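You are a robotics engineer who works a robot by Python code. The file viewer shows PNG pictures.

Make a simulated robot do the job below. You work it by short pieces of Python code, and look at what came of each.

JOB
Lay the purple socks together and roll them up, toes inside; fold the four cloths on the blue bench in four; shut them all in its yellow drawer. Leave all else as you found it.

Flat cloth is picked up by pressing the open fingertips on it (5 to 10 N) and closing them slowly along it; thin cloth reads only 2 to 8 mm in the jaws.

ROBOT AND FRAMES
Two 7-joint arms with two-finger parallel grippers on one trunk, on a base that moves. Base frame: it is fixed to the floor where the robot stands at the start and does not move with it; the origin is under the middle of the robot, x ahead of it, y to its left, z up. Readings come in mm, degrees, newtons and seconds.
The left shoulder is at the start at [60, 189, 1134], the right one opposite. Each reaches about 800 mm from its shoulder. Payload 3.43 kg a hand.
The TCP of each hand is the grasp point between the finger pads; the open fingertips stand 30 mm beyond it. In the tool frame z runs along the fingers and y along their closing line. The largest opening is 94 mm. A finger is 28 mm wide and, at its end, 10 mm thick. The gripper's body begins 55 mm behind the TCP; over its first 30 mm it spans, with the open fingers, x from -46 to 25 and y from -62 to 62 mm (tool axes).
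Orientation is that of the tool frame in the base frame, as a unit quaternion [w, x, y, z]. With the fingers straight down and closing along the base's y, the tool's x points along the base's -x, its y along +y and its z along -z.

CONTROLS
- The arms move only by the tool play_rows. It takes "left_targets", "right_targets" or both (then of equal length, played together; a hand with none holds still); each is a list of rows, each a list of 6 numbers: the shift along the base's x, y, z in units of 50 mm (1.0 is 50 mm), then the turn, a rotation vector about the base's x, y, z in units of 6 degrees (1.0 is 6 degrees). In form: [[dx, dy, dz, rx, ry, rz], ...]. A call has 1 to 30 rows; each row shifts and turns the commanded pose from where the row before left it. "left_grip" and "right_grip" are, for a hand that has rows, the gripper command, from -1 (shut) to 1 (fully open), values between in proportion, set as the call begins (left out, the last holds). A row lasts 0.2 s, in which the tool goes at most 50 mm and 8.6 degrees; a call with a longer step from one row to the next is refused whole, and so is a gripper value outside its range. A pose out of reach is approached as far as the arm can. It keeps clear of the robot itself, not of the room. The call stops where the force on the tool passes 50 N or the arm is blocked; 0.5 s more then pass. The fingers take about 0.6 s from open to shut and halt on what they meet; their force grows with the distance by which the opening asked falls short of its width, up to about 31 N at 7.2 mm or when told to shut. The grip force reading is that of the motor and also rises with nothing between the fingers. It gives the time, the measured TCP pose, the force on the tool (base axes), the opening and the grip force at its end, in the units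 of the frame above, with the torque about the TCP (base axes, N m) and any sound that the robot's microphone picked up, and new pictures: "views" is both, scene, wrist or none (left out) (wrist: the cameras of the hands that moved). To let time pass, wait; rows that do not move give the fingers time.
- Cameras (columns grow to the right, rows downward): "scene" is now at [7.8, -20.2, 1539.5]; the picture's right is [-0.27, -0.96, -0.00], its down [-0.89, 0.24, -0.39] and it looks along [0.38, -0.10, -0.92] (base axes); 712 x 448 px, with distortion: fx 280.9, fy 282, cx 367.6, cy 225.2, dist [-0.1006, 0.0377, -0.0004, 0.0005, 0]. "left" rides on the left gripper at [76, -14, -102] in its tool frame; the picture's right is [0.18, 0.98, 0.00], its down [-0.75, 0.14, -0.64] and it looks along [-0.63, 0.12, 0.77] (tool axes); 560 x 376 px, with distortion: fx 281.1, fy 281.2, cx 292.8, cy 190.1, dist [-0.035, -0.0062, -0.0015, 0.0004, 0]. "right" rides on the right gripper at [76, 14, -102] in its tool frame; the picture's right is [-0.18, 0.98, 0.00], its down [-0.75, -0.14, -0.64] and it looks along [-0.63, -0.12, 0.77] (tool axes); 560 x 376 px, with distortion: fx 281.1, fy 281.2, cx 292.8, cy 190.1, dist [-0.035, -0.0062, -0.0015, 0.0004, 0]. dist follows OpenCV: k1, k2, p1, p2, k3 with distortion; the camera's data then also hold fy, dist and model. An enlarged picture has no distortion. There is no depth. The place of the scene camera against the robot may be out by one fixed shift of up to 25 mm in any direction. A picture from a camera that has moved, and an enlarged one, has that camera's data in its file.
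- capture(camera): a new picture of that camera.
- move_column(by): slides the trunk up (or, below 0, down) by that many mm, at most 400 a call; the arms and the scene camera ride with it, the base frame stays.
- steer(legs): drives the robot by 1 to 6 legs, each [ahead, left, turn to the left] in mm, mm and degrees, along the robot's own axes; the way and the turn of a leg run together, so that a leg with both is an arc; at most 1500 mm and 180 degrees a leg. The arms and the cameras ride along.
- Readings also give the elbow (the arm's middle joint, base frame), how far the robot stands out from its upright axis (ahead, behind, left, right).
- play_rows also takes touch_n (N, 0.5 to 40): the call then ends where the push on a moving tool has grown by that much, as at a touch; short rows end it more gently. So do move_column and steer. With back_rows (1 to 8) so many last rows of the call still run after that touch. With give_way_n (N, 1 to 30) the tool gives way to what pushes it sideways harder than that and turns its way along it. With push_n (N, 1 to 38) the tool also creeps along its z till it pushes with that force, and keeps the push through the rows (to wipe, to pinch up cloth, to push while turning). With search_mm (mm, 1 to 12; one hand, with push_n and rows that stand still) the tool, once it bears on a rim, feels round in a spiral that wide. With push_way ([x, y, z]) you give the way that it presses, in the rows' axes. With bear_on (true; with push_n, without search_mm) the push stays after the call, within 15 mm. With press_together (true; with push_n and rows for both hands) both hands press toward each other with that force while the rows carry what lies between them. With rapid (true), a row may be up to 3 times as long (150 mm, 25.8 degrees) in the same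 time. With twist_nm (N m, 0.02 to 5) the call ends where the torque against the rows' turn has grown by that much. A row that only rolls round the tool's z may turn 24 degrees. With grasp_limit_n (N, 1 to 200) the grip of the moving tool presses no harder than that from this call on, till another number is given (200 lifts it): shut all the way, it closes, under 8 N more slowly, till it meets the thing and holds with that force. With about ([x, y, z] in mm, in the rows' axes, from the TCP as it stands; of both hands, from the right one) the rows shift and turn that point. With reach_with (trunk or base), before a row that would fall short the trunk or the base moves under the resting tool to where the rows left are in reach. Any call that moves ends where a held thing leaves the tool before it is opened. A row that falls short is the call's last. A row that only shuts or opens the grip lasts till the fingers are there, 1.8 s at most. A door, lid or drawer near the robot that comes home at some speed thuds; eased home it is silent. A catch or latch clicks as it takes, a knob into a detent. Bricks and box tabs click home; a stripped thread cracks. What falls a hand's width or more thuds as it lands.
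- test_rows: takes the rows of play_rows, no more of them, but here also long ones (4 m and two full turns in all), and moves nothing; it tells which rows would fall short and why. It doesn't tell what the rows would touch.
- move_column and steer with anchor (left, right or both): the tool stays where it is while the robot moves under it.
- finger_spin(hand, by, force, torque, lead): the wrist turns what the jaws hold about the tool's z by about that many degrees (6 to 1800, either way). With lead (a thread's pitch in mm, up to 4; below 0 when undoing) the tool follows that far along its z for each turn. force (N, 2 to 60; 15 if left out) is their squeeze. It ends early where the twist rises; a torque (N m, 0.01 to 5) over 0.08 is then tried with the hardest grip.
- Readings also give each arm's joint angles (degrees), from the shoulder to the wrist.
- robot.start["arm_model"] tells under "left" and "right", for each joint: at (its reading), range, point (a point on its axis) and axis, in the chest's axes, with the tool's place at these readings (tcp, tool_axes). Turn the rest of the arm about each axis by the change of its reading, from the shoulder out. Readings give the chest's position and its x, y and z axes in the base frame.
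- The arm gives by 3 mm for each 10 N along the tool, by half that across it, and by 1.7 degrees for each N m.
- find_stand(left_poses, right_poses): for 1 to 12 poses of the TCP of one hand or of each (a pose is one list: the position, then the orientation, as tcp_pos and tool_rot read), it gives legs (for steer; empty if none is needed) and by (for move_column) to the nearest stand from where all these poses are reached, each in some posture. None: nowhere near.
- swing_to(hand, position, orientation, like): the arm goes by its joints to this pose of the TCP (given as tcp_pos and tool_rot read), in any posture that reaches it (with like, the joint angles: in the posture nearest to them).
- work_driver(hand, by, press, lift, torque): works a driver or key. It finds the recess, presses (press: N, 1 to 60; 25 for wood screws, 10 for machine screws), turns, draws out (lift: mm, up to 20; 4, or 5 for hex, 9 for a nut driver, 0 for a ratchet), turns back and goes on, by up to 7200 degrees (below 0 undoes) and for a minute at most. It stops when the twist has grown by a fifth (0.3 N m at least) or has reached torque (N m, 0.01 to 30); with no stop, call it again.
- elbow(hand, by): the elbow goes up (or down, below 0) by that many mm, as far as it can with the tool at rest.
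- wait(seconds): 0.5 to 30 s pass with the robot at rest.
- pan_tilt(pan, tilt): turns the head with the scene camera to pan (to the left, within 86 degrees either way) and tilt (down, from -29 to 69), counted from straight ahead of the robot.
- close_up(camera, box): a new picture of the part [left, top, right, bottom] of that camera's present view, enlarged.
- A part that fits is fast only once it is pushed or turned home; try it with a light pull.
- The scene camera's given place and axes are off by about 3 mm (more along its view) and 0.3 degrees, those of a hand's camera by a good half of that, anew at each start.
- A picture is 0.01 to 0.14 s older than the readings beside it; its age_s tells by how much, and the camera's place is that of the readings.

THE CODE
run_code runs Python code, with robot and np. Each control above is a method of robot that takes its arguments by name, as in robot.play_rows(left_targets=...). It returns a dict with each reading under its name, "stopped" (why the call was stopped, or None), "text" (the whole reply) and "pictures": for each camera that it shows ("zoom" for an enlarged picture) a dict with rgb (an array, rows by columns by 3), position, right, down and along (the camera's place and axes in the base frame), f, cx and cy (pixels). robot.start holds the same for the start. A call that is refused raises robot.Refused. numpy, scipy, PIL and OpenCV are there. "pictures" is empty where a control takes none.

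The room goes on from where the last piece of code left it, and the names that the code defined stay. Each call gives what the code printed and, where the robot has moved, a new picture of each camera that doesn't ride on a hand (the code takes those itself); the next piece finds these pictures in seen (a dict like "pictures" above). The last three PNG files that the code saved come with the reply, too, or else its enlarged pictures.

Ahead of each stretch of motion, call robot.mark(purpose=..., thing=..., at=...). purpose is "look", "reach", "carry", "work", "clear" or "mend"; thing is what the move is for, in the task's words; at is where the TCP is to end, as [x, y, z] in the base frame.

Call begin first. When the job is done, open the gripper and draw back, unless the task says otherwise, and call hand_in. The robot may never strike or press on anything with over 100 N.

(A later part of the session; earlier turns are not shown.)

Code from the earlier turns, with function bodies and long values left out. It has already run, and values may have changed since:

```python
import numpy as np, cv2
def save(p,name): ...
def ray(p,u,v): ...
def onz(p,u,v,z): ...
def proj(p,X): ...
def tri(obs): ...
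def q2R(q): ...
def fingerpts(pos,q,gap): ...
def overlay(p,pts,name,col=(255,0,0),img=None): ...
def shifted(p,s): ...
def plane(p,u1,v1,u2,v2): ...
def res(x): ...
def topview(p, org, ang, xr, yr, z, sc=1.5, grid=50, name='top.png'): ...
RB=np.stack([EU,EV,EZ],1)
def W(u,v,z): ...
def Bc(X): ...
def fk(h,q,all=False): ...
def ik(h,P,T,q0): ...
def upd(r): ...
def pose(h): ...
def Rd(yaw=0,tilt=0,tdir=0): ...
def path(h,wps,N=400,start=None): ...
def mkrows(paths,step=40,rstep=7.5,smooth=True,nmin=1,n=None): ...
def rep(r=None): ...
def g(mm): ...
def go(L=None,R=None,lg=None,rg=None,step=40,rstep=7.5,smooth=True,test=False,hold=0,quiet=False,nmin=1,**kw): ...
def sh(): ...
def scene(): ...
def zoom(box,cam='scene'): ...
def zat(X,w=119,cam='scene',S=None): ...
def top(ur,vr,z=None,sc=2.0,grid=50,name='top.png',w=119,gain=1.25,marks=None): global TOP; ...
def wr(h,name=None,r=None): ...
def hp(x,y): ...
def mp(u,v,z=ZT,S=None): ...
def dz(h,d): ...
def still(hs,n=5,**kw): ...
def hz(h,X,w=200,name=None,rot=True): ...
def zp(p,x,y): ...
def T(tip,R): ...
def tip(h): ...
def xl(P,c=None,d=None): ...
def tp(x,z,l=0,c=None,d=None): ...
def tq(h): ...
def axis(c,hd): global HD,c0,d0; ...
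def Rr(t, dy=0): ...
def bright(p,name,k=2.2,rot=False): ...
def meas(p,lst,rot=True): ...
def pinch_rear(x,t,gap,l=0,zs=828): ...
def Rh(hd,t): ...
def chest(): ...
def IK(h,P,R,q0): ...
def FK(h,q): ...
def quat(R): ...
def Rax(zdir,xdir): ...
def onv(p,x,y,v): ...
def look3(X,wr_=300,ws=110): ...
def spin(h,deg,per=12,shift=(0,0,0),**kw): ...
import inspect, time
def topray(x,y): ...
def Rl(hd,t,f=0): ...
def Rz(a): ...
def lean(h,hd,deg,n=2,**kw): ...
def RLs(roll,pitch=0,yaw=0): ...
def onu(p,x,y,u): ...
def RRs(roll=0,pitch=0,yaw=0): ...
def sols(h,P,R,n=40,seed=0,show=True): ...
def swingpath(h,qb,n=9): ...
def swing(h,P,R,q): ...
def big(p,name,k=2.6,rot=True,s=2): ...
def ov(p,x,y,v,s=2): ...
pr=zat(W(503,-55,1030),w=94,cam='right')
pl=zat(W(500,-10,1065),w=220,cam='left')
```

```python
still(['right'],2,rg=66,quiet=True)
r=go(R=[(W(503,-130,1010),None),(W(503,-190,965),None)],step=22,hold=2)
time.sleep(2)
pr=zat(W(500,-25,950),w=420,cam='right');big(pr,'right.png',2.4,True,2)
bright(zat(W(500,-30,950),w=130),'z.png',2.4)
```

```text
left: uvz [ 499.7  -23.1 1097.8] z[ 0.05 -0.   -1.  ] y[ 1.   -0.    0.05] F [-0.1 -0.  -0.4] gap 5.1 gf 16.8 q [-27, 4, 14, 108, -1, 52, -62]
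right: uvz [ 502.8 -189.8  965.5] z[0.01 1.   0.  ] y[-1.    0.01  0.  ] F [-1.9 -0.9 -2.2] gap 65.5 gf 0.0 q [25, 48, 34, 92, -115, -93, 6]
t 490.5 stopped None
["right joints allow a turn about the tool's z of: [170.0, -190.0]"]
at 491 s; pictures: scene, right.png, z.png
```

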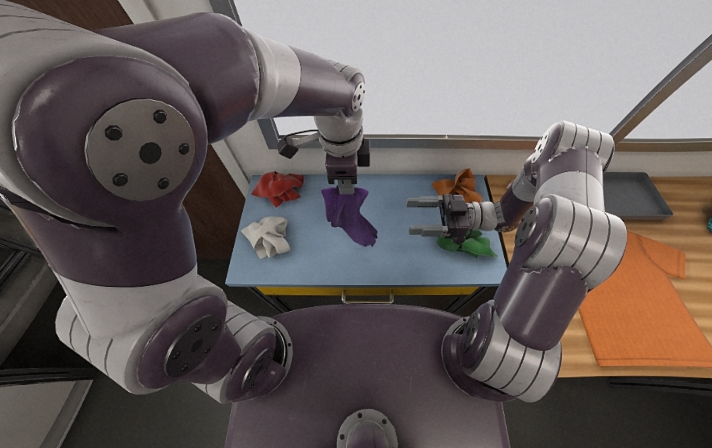

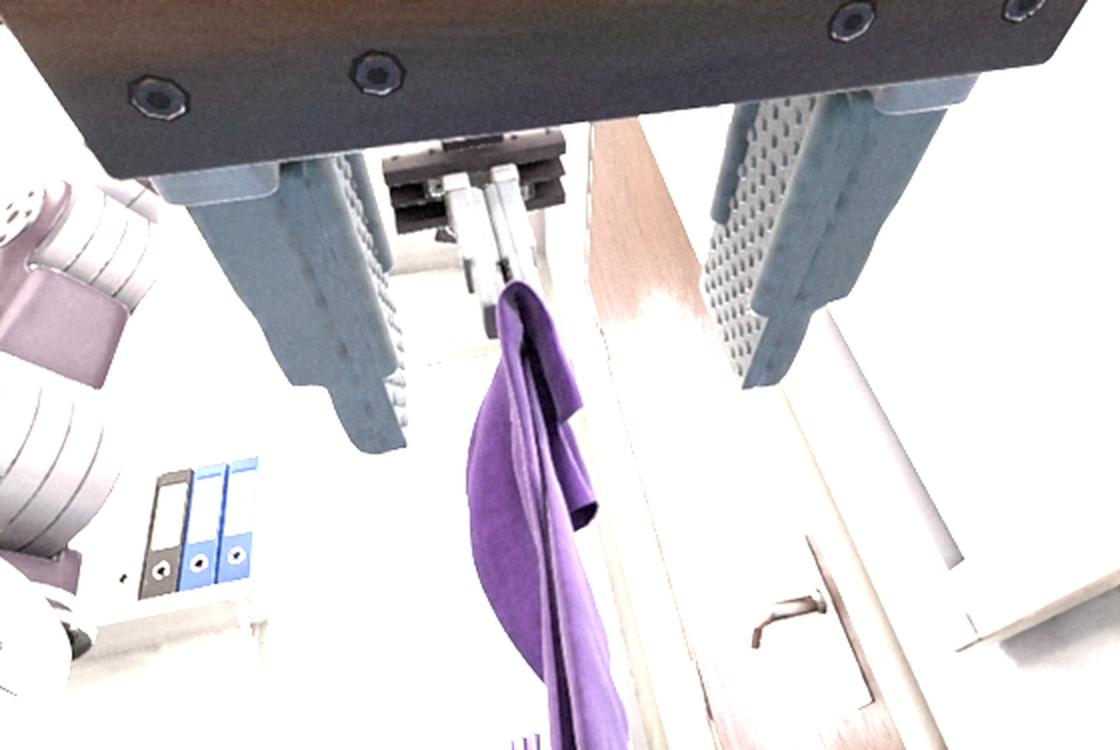

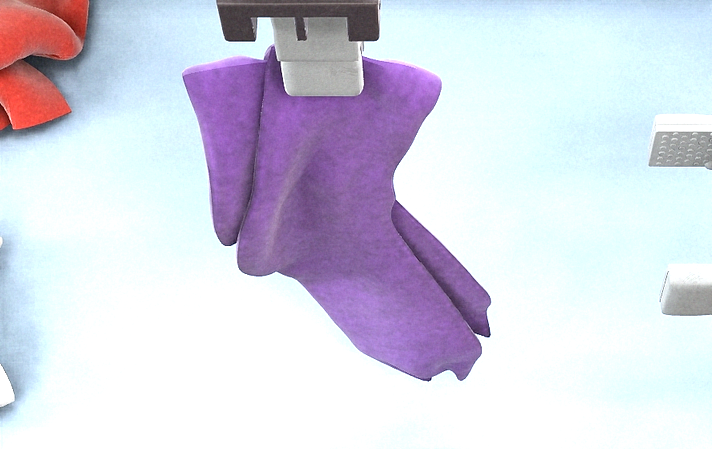

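```python
wps=[T((510,-10,1068),Rh(-135,2)),T((520,0,1068),Rh(-90,0)),T((530,0,1072),Rh(-45,-3)),T((550,0,1110),Rh(-5,-14)),T((590,0,1240),Rh(0,-42))]
r=go(L=wps,test=True)
if 'every row' in r['text']:
    r=go(L=wps,step=16,rstep=6,hold=2)
    time.sleep(2.2)
    pr=zat(W(590,30,1050),w=300,cam='right');big(pr,'right.png',2.4,True,2)
    ps=zat(W(590,30,1060),w=150);bright(ps,'z.png',2.4)
```

```text
28 every row is in reach
left: uvz [ 569.3    1.3 1262. ] z[ 0.67  0.   -0.74] y[-0.74  0.   -0.67] F [-0.2 -0.4 -0.6] gap 4.6 gf 14.7 q [-28, -11, 11, 105, -29, 41, 134]
right: uvz [ 503.  -189.7  965.4] z[0.01 1.   0.  ] y[-1.    0.01  0.  ] F [-1.6 -0.6 -1.9] gap 65.5 gf 0.0 q [25, 48, 34, 92, -115, -93, 6]
t 499.9 stopped None
["left joints allow a turn about the tool's z of: [300.0, -30.0]"]
at 501 s; pictures: scene, right.png, z.png
```

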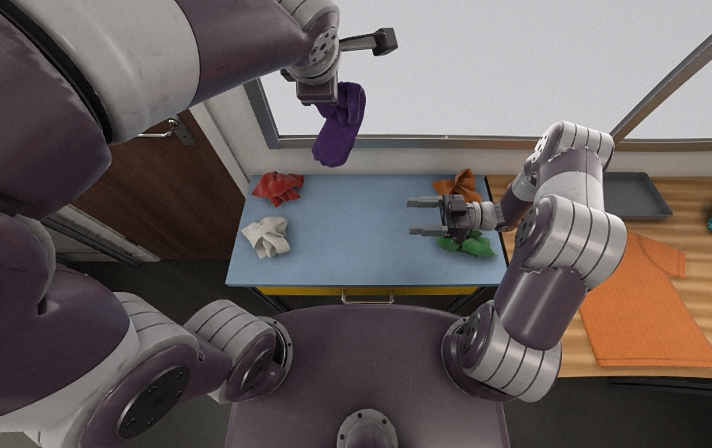

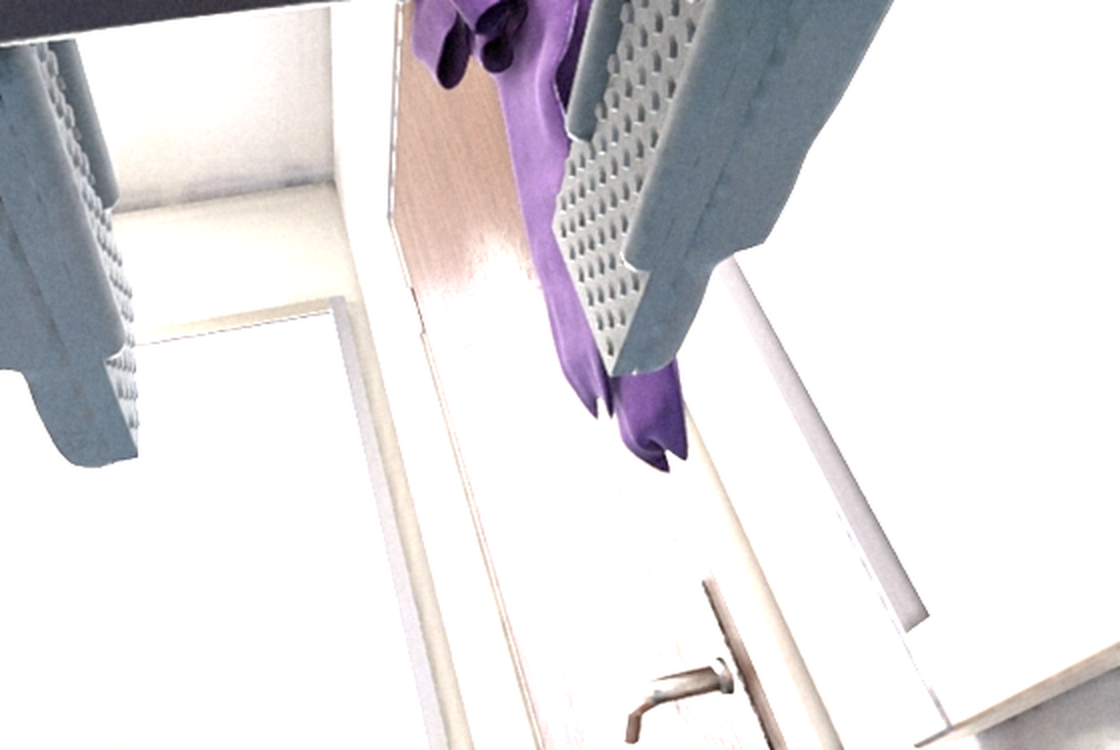

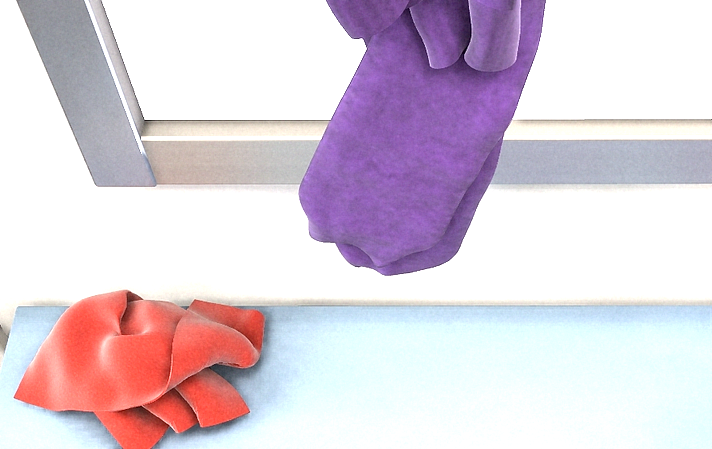

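```python
ps=zat(W(600,25,1030),w=70);big(ps,'z.png',2.6,False,1)
pr=zat(W(600,30,1010),w=110,cam='right');big(pr,'right.png',2.4,True,1)
pl=zat(W(600,25,1030),w=200,cam='left');big(pl,'left.png',2.4,True,1)
```

```text
at 501 s; pictures: z.png, right.png, left.png
```

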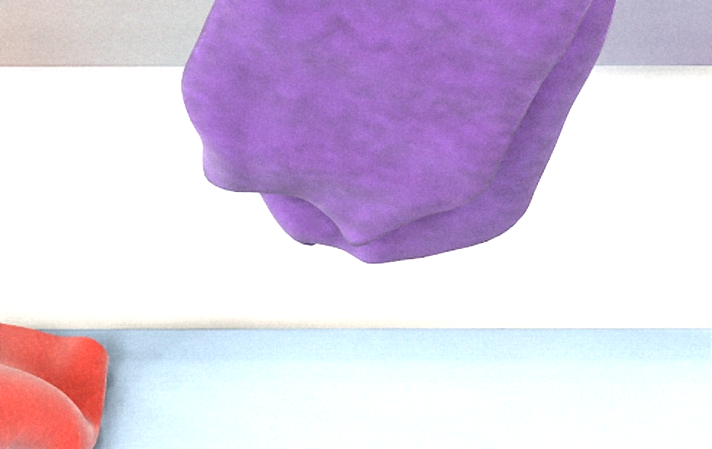

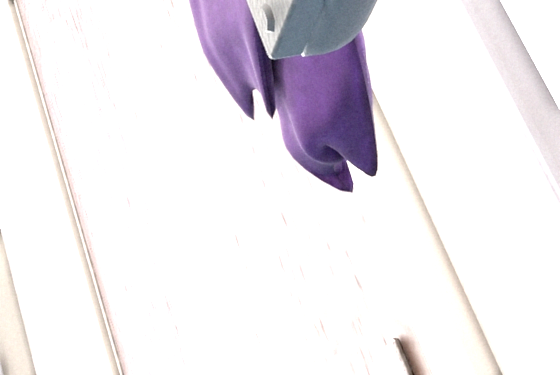

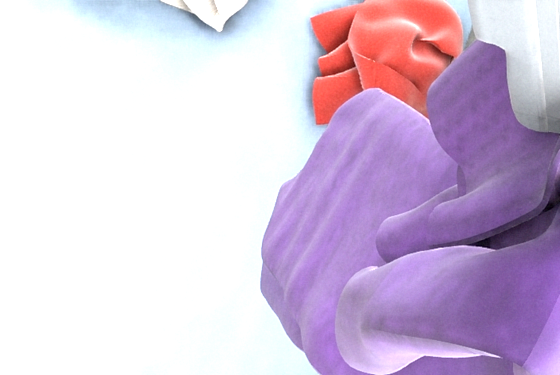

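```python
for nm,a,b in [('A1',(355,244),(253,119)),('A2',(220,188),(272,117)),('A1x',(355,244),(272,117)),('A2x',(220,188),(253,119)),('B1',(372,263),(351,191)),('B2',(305,244),(374,175)),('B1x',(372,263),(374,175)),('B2x',(305,244),(351,191))]:
    X,e=tri([(ps,*a),(pr,*zp(pr,*b))]);print(nm,Bc(X).round(0),e)
for nm,xy in [('A rs',(487,187)),('A r up',(590,0)),('A ls',(184,85)),('A l up',(215,0)),('B rs',(520,218)),('B r up',(615,10))]:
    print(nm,onu(ps,*xy,590),onu(ps,*xy,605))
```

```text
A1 [ 599.   26. 1025.] [0.5, 0.5]
A2 [ 611.   56. 1035.] [4.0, 4.0]
A1x [ 602.   26. 1024.] [2.1, 2.1]
A2x [ 608.   56. 1037.] [2.3, 2.3]
B1 [ 614.   25. 1002.] [1.4, 1.4]
B2 [ 622.   39. 1007.] [6.6, 6.6]
B1x [ 618.   24. 1002.] [4.6, 4.6]
B2x [ 619.   40. 1007.] [3.3, 3.3]
A rs [ 590.   -7. 1053.] [ 605.   -6. 1037.]
A r up [ 590.  -33. 1108.] [ 605.  -32. 1094.]
A ls [ 590.   55. 1084.] [ 605.   59. 1069.]
A l up [ 590.   44. 1108.] [ 605.   48. 1094.]
B rs [ 590.  -14. 1043.] [ 605.  -12. 1026.]
B r up [ 590.  -38. 1105.] [ 605.  -38. 1091.]
at 501 s; pictures: none, as the robot has not moved
```

```python
def aax(p): return np.array([0,np.cos(np.radians(p)),-np.sin(np.radians(p))])
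Tc=np.array([525,-18,1024.])
for roll in (335,345,355):
    print(roll);s_=sols('right',W(*Tc),RRs(roll,-28),n=12)
print(sols('left',*T((510,0,1225),Rh(0,-42)),n=10))
```

```text
335
   [-8, 37, 70, 58, -75, -115, 171] margin 0.0
345
   [-8, 31, 85, 42, -72, -113, -172] margin 0.0
355
   [-8, 37, 70, 58, -75, -115, -169] margin 0.0
   [-39, -18, 2, 123, 143, -44, -31] margin 0.0
   [-38, -18, 2, 124, -37, 44, 149] margin 0.0
[array([-38.50937232, -18.        ,   1.84503001, 123.46996812,
       142.96148857, -43.9459023 , -30.81879448]), array([-38.48725049, -18.        ,   1.79873162, 123.51904935,
       -37.01700035,  43.93354387, 149.15042114])]
at 501 s; pictures: none, as the robot has not moved
```

```python
YW=-25
e1=np.array([np.cos(np.radians(YW)),np.sin(np.radians(YW)),0]);e2=np.array([-e1[1],e1[0],0]);ez=np.array([0,0,1.])
P0=np.array([570,10,1232.])
Tc=P0+15*e1-19*e2-201*ez
for roll in (330,340,350):
    print(roll);s_=sols('right',W(*Tc),RRs(roll,-28,YW),n=12)
a3=e2*np.cos(np.radians(28))+ez*np.sin(np.radians(28))
wl=[T((580,5,1236),Rh(-12,-42)),T(P0,Rh(YW,-42))]
wr_=[(W(505,-150,980),RRs(260,-12,-12)),(W(*(Tc-a3*75)),RRs(335,-28,YW))]
r=go(L=wl,R=wr_,test=True)
```

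```text
330
   [-13, 37, 63, 72, -49, -113, 157] margin 2.0
340
   [-13, 38, 61, 73, -49, -113, 166] margin 2.0
350
21 every row is in reach
at 501 s; pictures: scene
```

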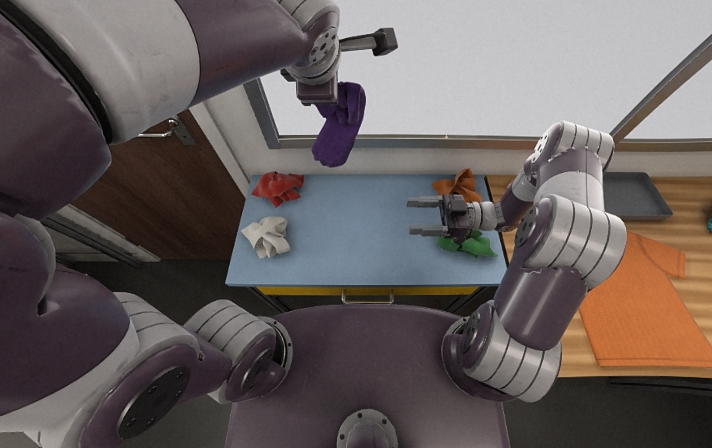

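```python
robot.mark(purpose='reach',thing='purple socks (toes)',at=W(*Tc).tolist())
r=go(L=wl,R=wr_,rg=56,step=20,rstep=8,hold=2)
time.sleep(2.2)
Xc=W(*(Tc+a3*30))
pr=zat(Xc,w=230,cam='right');big(pr,'right.png',2.4,False,2)
ps=zat(Xc+[0,0,10],w=90);big(ps,'z.png',2.6,False,1)
```

```text
left: uvz [ 551.6   18.8 1254.5] z[ 0.61 -0.28 -0.74] y[-0.68  0.31 -0.67] F [-0.1 -0.4 -0.3] gap 4.6 gf 14.3 q [-12, -14, 6, 115, 15, 33, 68]
right: uvz [547.2 -73.2 996.5] z[0.38 0.8  0.47] y[ 0.73 -0.57  0.37] F [-1.4 -1.  -3.6] gap 55.5 gf 0.0 q [-3, 35, 82, 57, -60, -115, 161]
t 505.6 stopped None
["left joints allow a turn about the tool's z of: [240.0, -100.0]", "right joints allow a turn about the tool's z of: [10.0, -330.0]"]
at 506 s; pictures: scene, right.png, z.png
```

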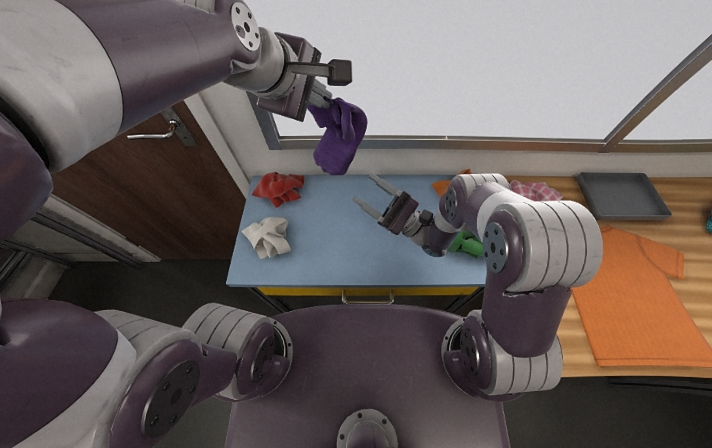

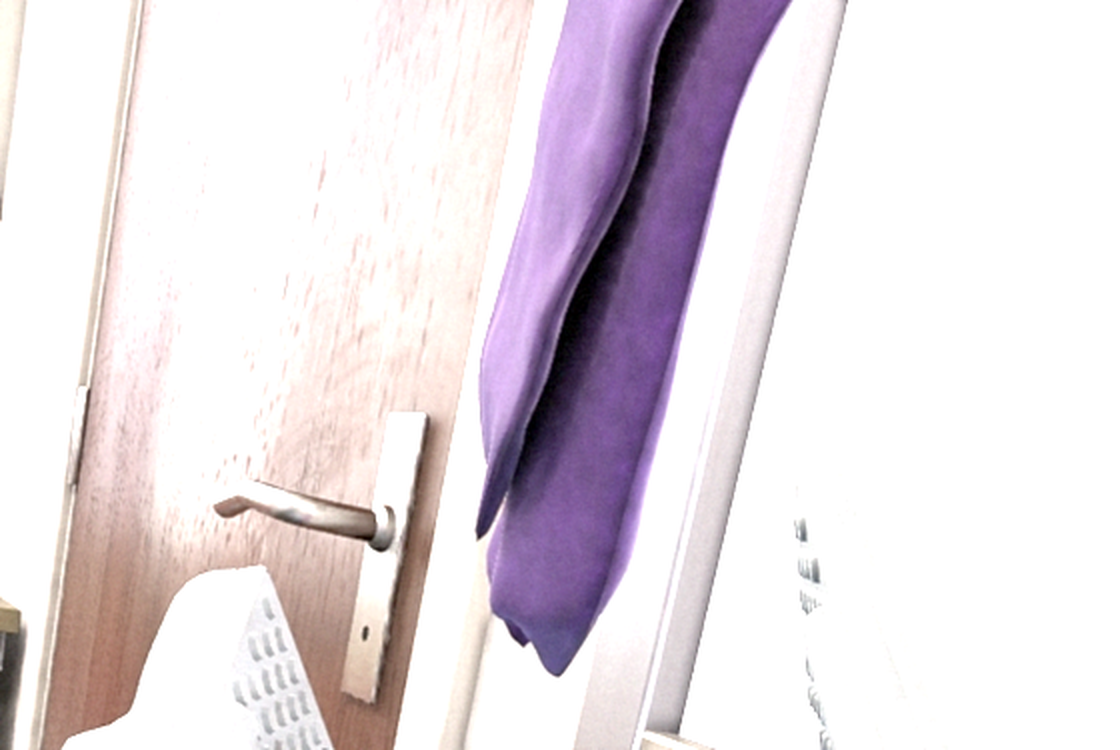

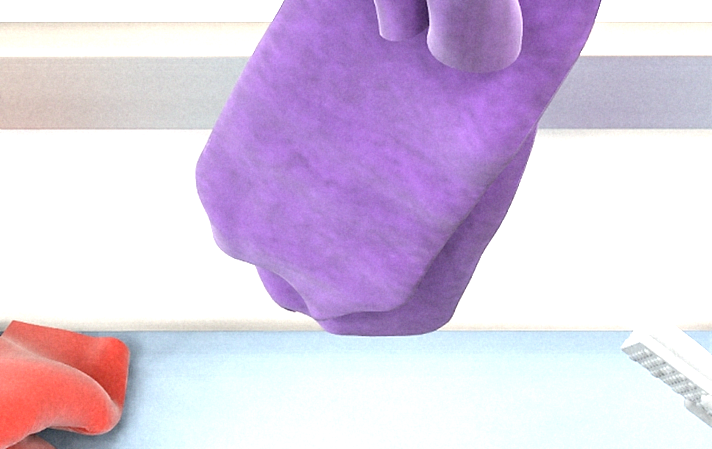

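```python
def dens(pl_,n=200):
    pl_=np.array(pl_,float);s=np.r_[0,np.cumsum(np.linalg.norm(np.diff(pl_,axis=0),axis=1))];t=np.linspace(0,s[-1],n)
    return np.stack([np.interp(t,s,pl_[:,0]),np.interp(t,s,pl_[:,1])],1)
def curve(pa,pts,pb,line):
    out=[]
    for a in pts:
        best=min(((tri([(pa,*a),(pb,*b)])) for b in dens(line)),key=lambda x:x[1][0]);out.append(best)
    return out
P,R=pose('right')
Aline=np.array([(480,540),(515,460),(545,385),(575,285),(630,180),(655,70),(680,0)])/2
Bline=np.array([(557,676),(600,610),(630,555),(660,420),(690,290),(725,150),(745,80),(790,0)])/2
for nm,pts,line in [('A',[(317,319),(400,305),(430,258),(480,195),(530,133)],Aline),('B',[(330,333),(440,326),(470,280),(505,215),(535,150)],Bline)]:
    for X,e in curve(ps,pts,pr,line): print(nm,Bc(X).round(0),R.inv().apply(X-P).round(0),e)
```

```text
A [ 586.   26. 1018.] [-25. -20. 104.] [1.8, 1.8]
A [ 576.    0. 1033.] [-3. -7. 87.] [0.1, 0.1]
A [ 574.  -11. 1056.] [20.  6. 88.] [0.0, 0.0]
A [ 570.  -27. 1086.] [49. 24. 88.] [0.0, 0.0]
A [ 576.  -34. 1091.] [51. 34. 87.] [10.7, 10.7]
B [602.  25. 997.] [-51. -15.  99.] [5.1, 5.1]
B [ 588.  -10. 1009.] [-26.  -1.  72.] [0.1, 0.1]
B [ 586.  -20. 1033.] [-3. 12. 74.] [0.1, 0.1]
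B [ 577.  -33. 1070.] [33. 27. 78.] [0.0, 0.0]
B [ 580.  -40. 1088.] [48. 40. 83.] [3.5, 3.5]
at 506 s; pictures: none, as the robot has not moved
```

```python
Pn=P+R.apply([1,3,72])
r=go(R=[(Pn,RRs(340,-28,YW))],test=True)
if 'every row' in r['text']:
    r=go(R=[(Pn,RRs(340,-28,YW))],step=16,quiet=True)
    r=still(['right'],7,rg=0,grasp_limit_n=25)
    Xc=W(*tip('right'))
    pr=zat(Xc,w=260,cam='right');big(pr,'right.png',2.4,False,2)
    ps=zat(Xc+[0,0,10],w=90);big(ps,'z.png',2.6,False,1)
```

```text
2 every row is in reach
left: uvz [ 551.7   19.2 1254.5] z[ 0.61 -0.28 -0.74] y[-0.68  0.31 -0.67] F [ 0.1 -0.2 -0.4] gap 4.6 gf 15.4 q [-12, -14, 6, 115, 15, 33, 68]
right: uvz [ 576.6  -17.8 1031.9] z[0.37 0.8  0.47] y[ 0.79 -0.54  0.3 ] F [-2.2 -0.6 -3.7] gap 3.2 gf 30.8 q [-12, 31, 76, 60, -49, -110, 171]
t 510.3 stopped None
["right joints allow a turn about the tool's z of: [0.0, -350.0]"]
at 510 s; pictures: scene, right.png, z.png
```

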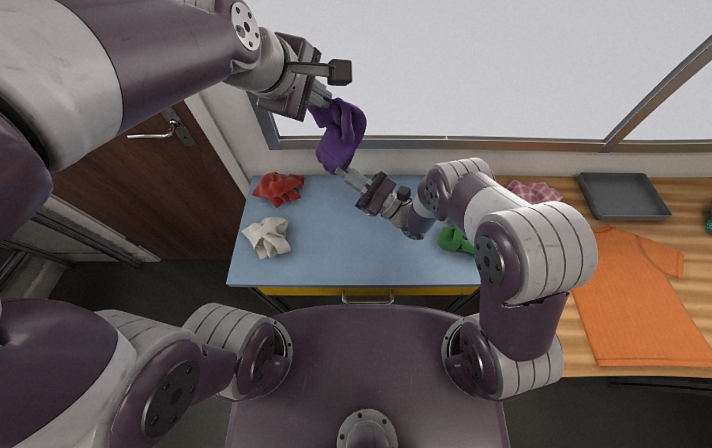

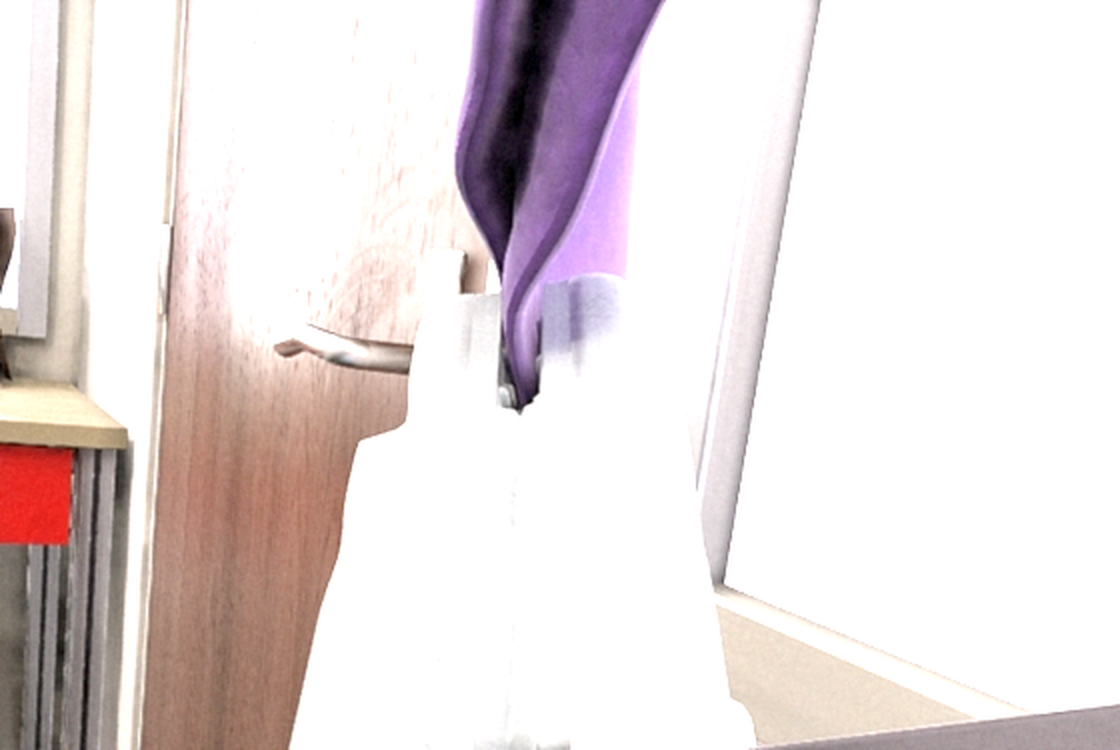

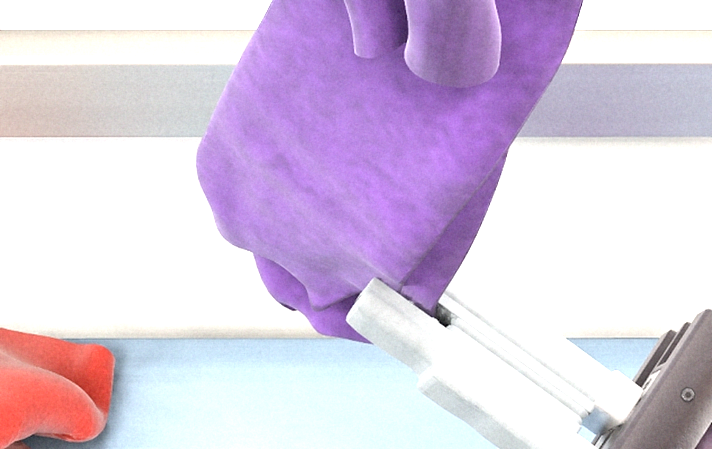

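```python
def wind(deg,feed,extra=(0,0,0),per=12,**kw):
    n=int(np.ceil(abs(deg)/per));z=pose('right')[1].as_matrix()[:,2]
    d=RB@(feed*(0.47*e2-0.88*ez)+np.array(extra,float))
    r=upd(robot.play_rows(right_targets=[np.r_[0,0,0,z*deg/n/6].tolist()]*n,left_targets=[np.r_[d/n/50,0,0,0].tolist()]*n,**kw));rep(r);return r
robot.mark(purpose='work',thing='purple socks (roll up)',at=pose('right')[0].tolist())
wind(-180,48)
Xc=W(*tip('right'))
pr=zat(Xc,w=300,cam='right');big(pr,'right.png',1.5,True,2)
ps=zat(Xc+[0,0,10],w=90);big(ps,'z.png',2.4,False,1)
pl=zat(Xc+[0,0,10],w=200,cam='left');big(pl,'left.png',2.0,True,1)
```

```text
left: uvz [ 561.2   40.2 1212. ] z[ 0.61 -0.28 -0.74] y[-0.68  0.31 -0.67] F [-0.3 -0.3 -0.4] gap 4.6 gf 14.2 q [-7, -14, 12, 118, 28, 26, 52]
right: uvz [ 576.6  -18.1 1031.8] z[0.37 0.8  0.47] y[-0.78  0.54 -0.3 ] F [-1.9 -0.2 -3.7] gap 3.2 gf 31.1 q [-12, 28, 86, 50, -48, -107, -6]
t 513.9 stopped None
["left joints allow a turn about the tool's z of: [220.0, -120.0]", "right joints allow a turn about the tool's z of: [180.0, -170.0]"]
at 514 s; pictures: scene, right.png, z.png, left.png
```

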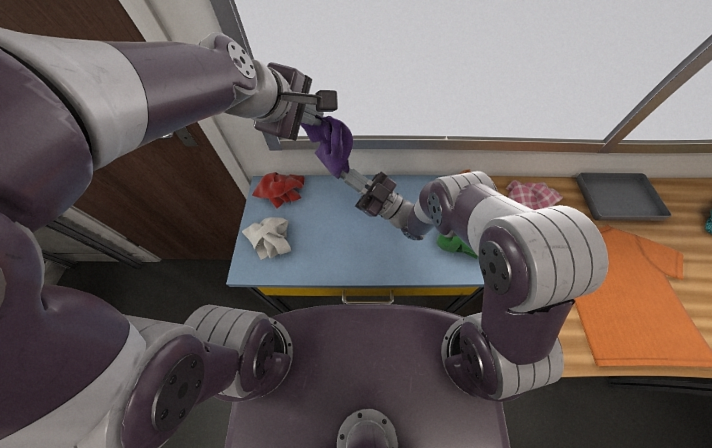

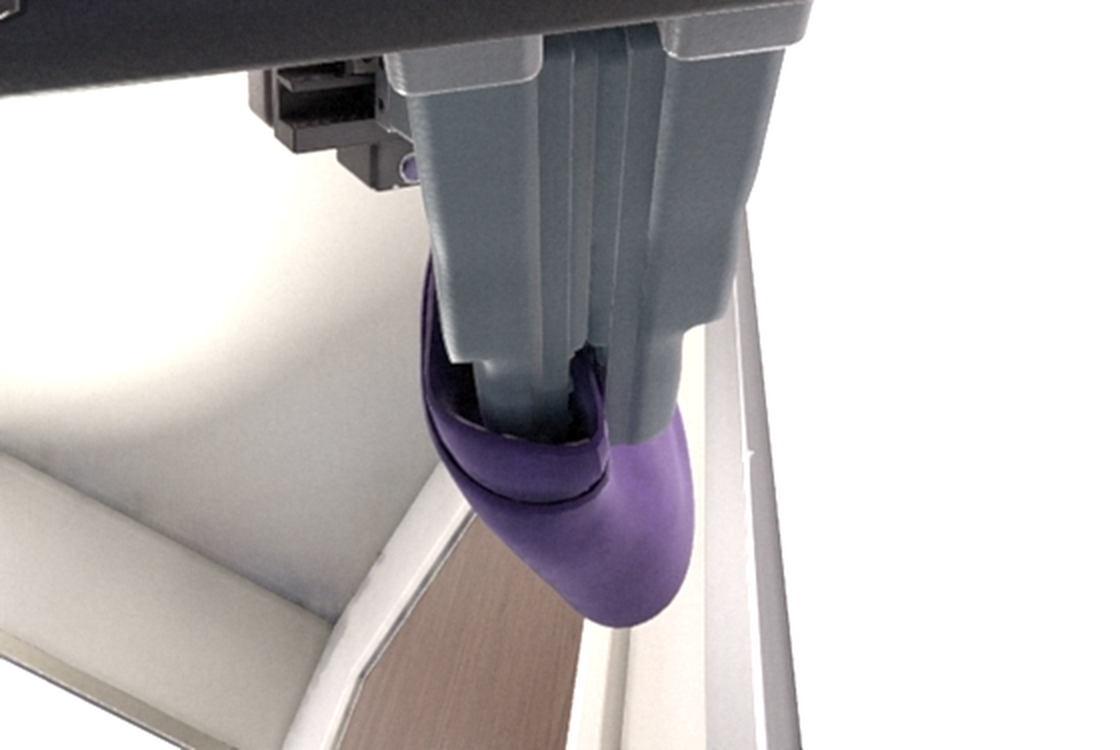

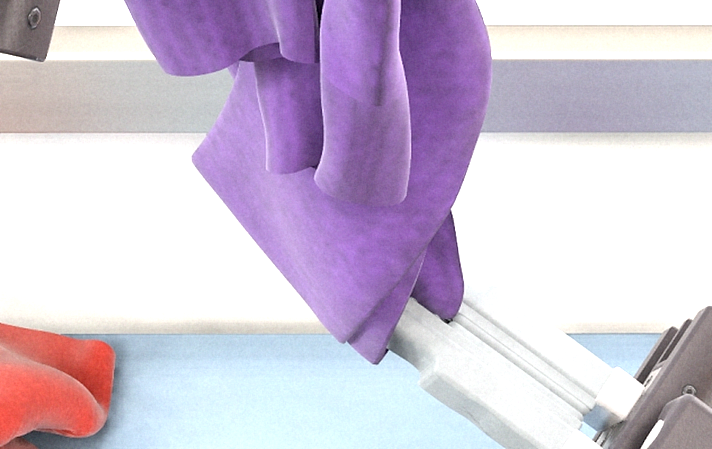

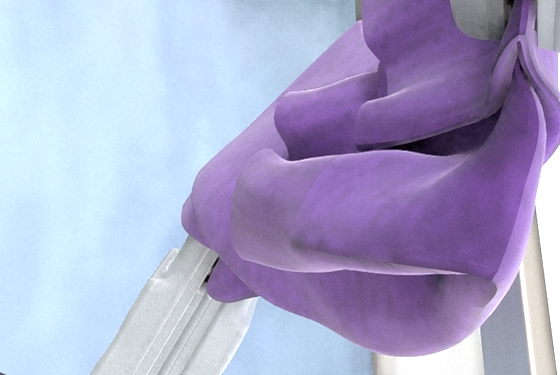

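```python
def view3():
    Xc=W(*tip('right'))
    pr=zat(Xc,w=300,cam='right');big(pr,'right.png',1.5,True,1)
    ps=zat(Xc+[0,0,10],w=90);big(ps,'z.png',2.4,False,1)
    pl=zat(Xc+[0,0,10],w=220,cam='left');big(pl,'left.png',2.0,True,1)
    return pr,ps,pl
wind(-84,28,extra=-40*e2-14*ez+10*e1,per=10)
pr,ps,pl=view3()
```

```text
left: uvz [ 559.3   10.2 1173.7] z[ 0.6  -0.28 -0.75] y[-0.68  0.31 -0.67] F [-0.2 -0.1 -0.6] gap 4.6 gf 14.2 q [-14, -12, 16, 122, 29, 16, 54]
right: uvz [ 576.8  -18.  1032.3] z[0.38 0.8  0.47] y[ 0.41  0.31 -0.86] F [-1.7 -0.9 -3.1] gap 3.2 gf 30.7 q [-12, 28, 87, 48, -47, -107, -90]
t 516.8 stopped None
["left joints allow a turn about the tool's z of: [230.0, -120.0]", "right joints allow a turn about the tool's z of: [270.0, -80.0]"]
at 517 s; pictures: scene, right.png, z.png, left.png
```

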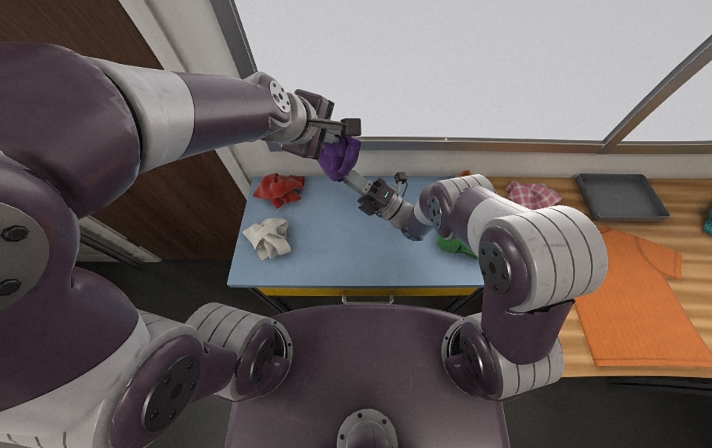

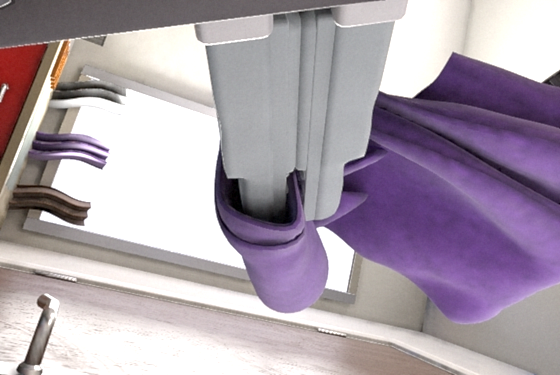

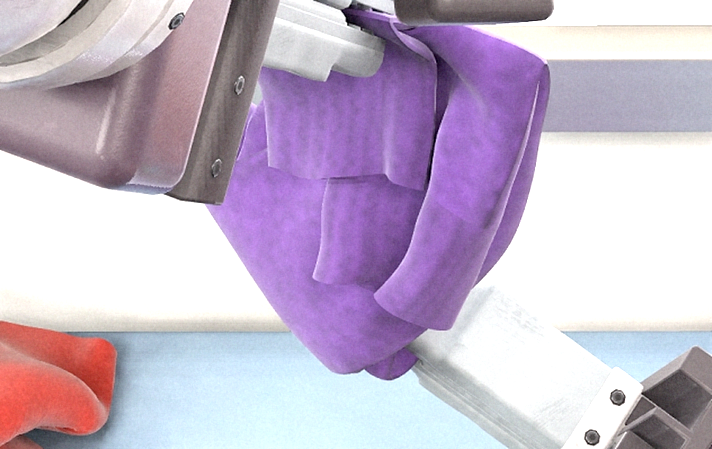

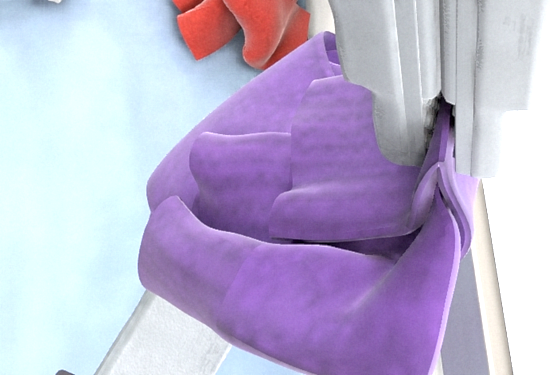

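```python
wind(-78,0,extra=50*e1-33*ez,per=10)
pr,ps,pl=view3()
```

```text
left: uvz [ 605.1   -9.8 1139.6] z[ 0.6  -0.28 -0.75] y[-0.68  0.32 -0.67] F [-1.9  1.1 -1.7] gap 4.8 gf 15.8 q [-16, -2, 17, 114, 34, 11, 49]
right: uvz [ 576.9  -18.3 1031.9] z[0.38 0.8  0.46] y[ 0.9  -0.44  0.02] F [-0.5 -1.8 -2.3] gap 3.2 gf 31.5 q [-12, 26, 88, 49, -47, -106, -167]
t 518.8 stopped None
["left joints allow a turn about the tool's z of: [230.0, -130.0]", "right joints allow a turn about the tool's z of: [350.0, 0.0]"]
at 519 s; pictures: scene, right.png, z.png, left.png
```

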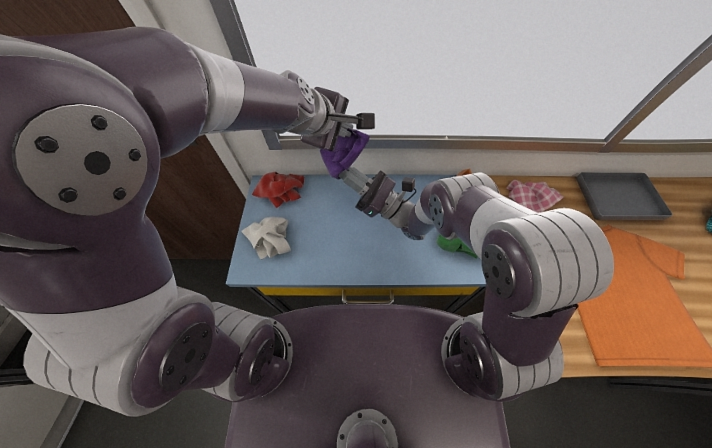

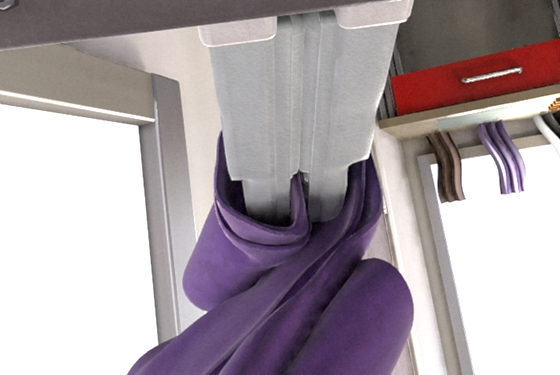

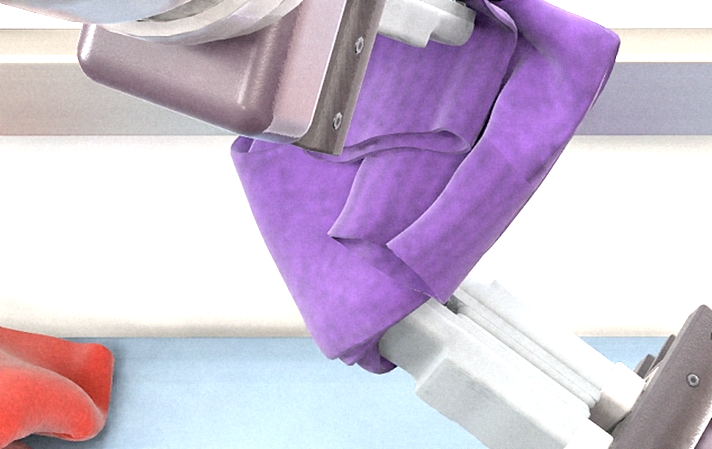

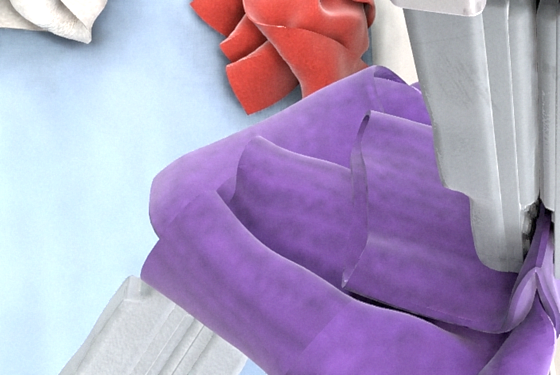

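```python
S0=tip('right');RLf=pose('left')[1]
go(L=[T(S0+48*e1+0*e2+48*ez,RLf),T(S0+62*e1+4*e2+26*ez,RLf)],step=12,quiet=True)
robot.mark(purpose='clear',thing='purple socks',at=W(*(S0+40*e2+110*ez)).tolist())
still(['left'],3,lg=26,quiet=True)
go(L=[T(S0+50*e1+8*e2+62*ez,RLf),T(S0+20*e1+40*e2+95*ez,Rh(YW,-28))],step=16,hold=2)
time.sleep(1.5)
pr,ps,pl=view3()
```

```text
left: uvz [ 610.8   40.4 1168. ] z[ 0.42 -0.2  -0.88] y[-0.8   0.37 -0.47] F [-0.1 -0.1 -0.4] gap 25.8 gf 0.2 q [-8, 5, 6, 106, 13, 36, 64]
right: uvz [ 576.2  -18.1 1031.8] z[0.38 0.8  0.46] y[ 0.9  -0.44  0.03] F [-1.6 -0.9 -3.8] gap 3.2 gf 31.2 q [-12, 25, 88, 49, -47, -106, -167]
t 523.5 stopped None
["left joints allow a turn about the tool's z of: [230.0, -100.0]"]
at 526 s; pictures: scene, right.png, z.png, left.png
```

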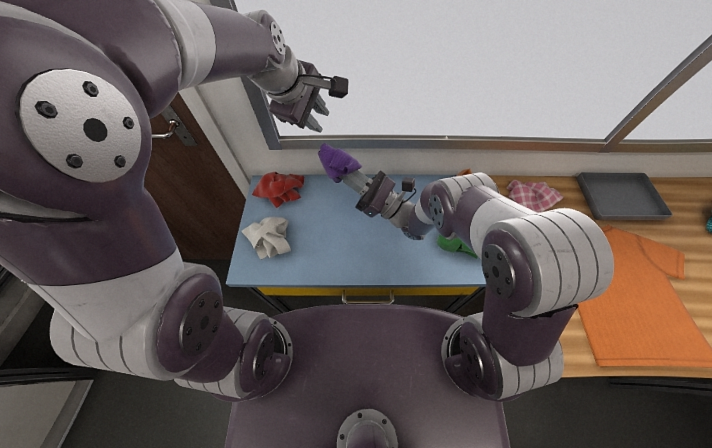

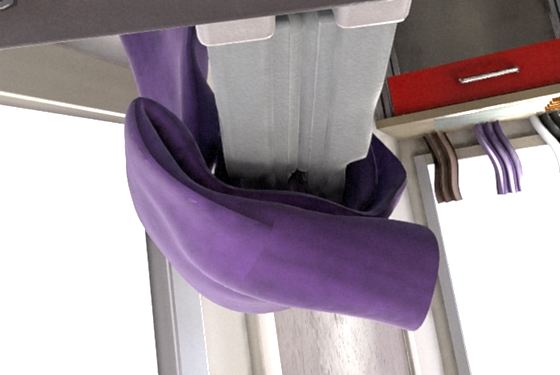

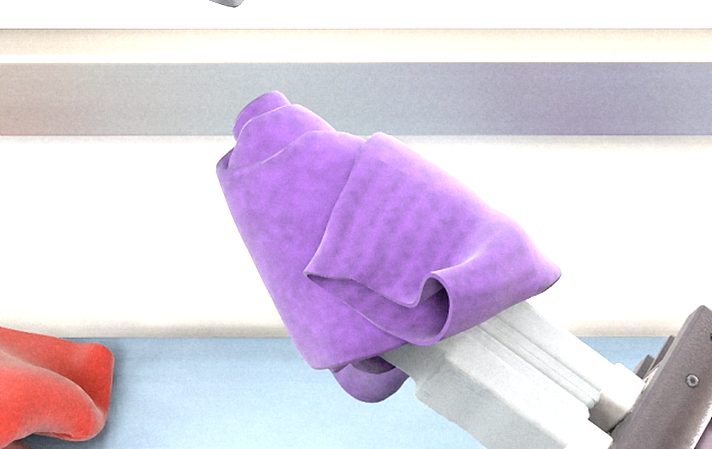

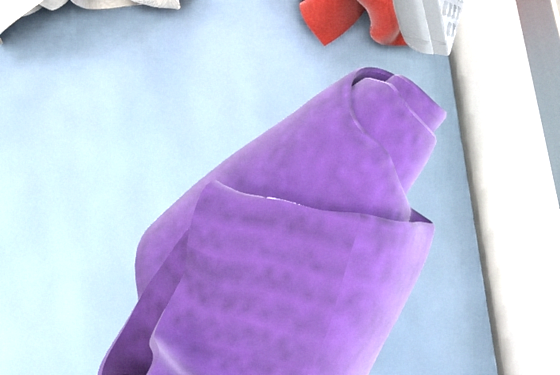

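```python
robot.mark(purpose='mend',thing='purple socks (cuff folded back)',at=pose('right')[0].tolist())
spin('right',100,per=20)
pr,ps,pl=view3()
```

```text
left: uvz [ 610.9   40.3 1167.9] z[ 0.42 -0.2  -0.88] y[-0.8   0.37 -0.47] F [ 0.1 -0.2 -0.3] gap 25.8 gf 0.0 q [-8, 5, 6, 106, 13, 36, 64]
right: uvz [ 576.   -17.6 1031.3] z[0.38 0.8  0.46] y[ 0.07  0.47 -0.88] F [-1.8 -0.7 -3.5] gap 3.2 gf 30.4 q [-12, 31, 74, 63, -48, -110, -72]
t 527.2 stopped None
["right joints allow a turn about the tool's z of: [250.0, -100.0]"]
at 530 s; pictures: scene, right.png, z.png, left.png
```

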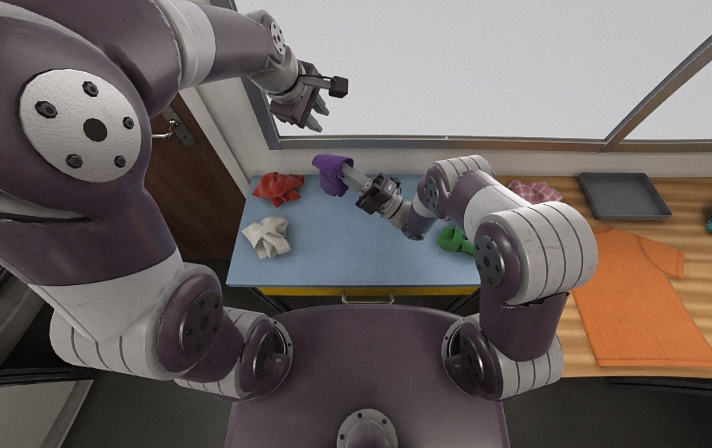

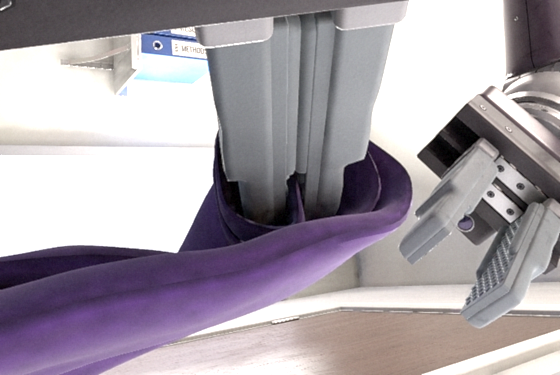

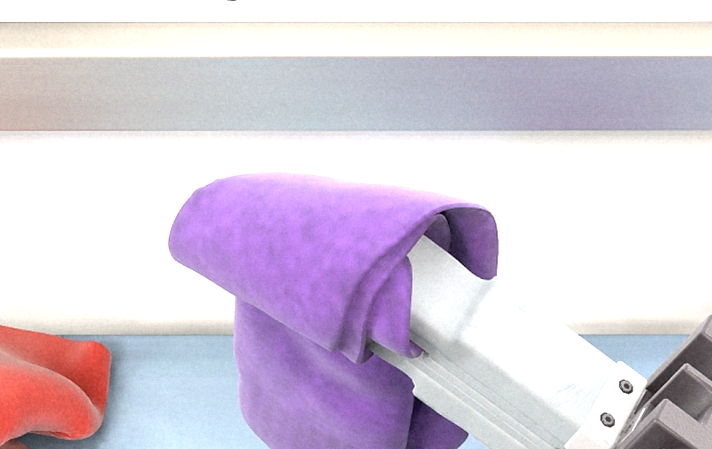

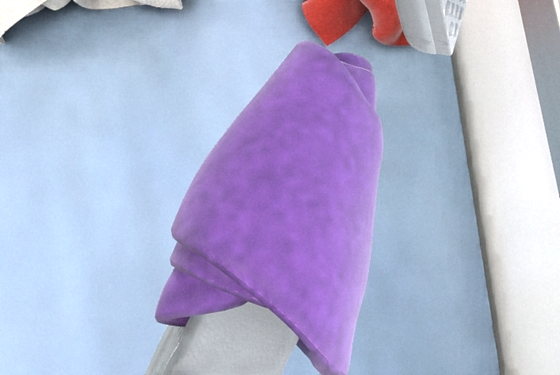

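```python
robot.mark(purpose='work',thing='purple socks (roll up)',at=pose('right')[0].tolist())
spin('right',-100,per=14)
time.sleep(2)
pr,ps,pl=view3()
ps=zat(W(*tip('right'))+[0,0,-40],w=110);big(ps,'z.png',2.4,False,1)
```

```text
left: uvz [ 610.9   40.3 1167.8] z[ 0.42 -0.2  -0.88] y[-0.8   0.37 -0.47] F [-0.2 -0.2 -0.5] gap 25.8 gf 0.0 q [-8, 5, 6, 106, 13, 36, 64]
right: uvz [ 576.6  -17.7 1032.1] z[0.38 0.8  0.46] y[ 0.9  -0.44  0.03] F [-1.8 -0.7 -3.5] gap 3.2 gf 30.9 q [-12, 25, 88, 49, -47, -106, -167]
t 531.5 stopped None
["right joints allow a turn about the tool's z of: [350.0, 0.0]"]
at 532 s; pictures: scene, right.png, left.png, z.png
```

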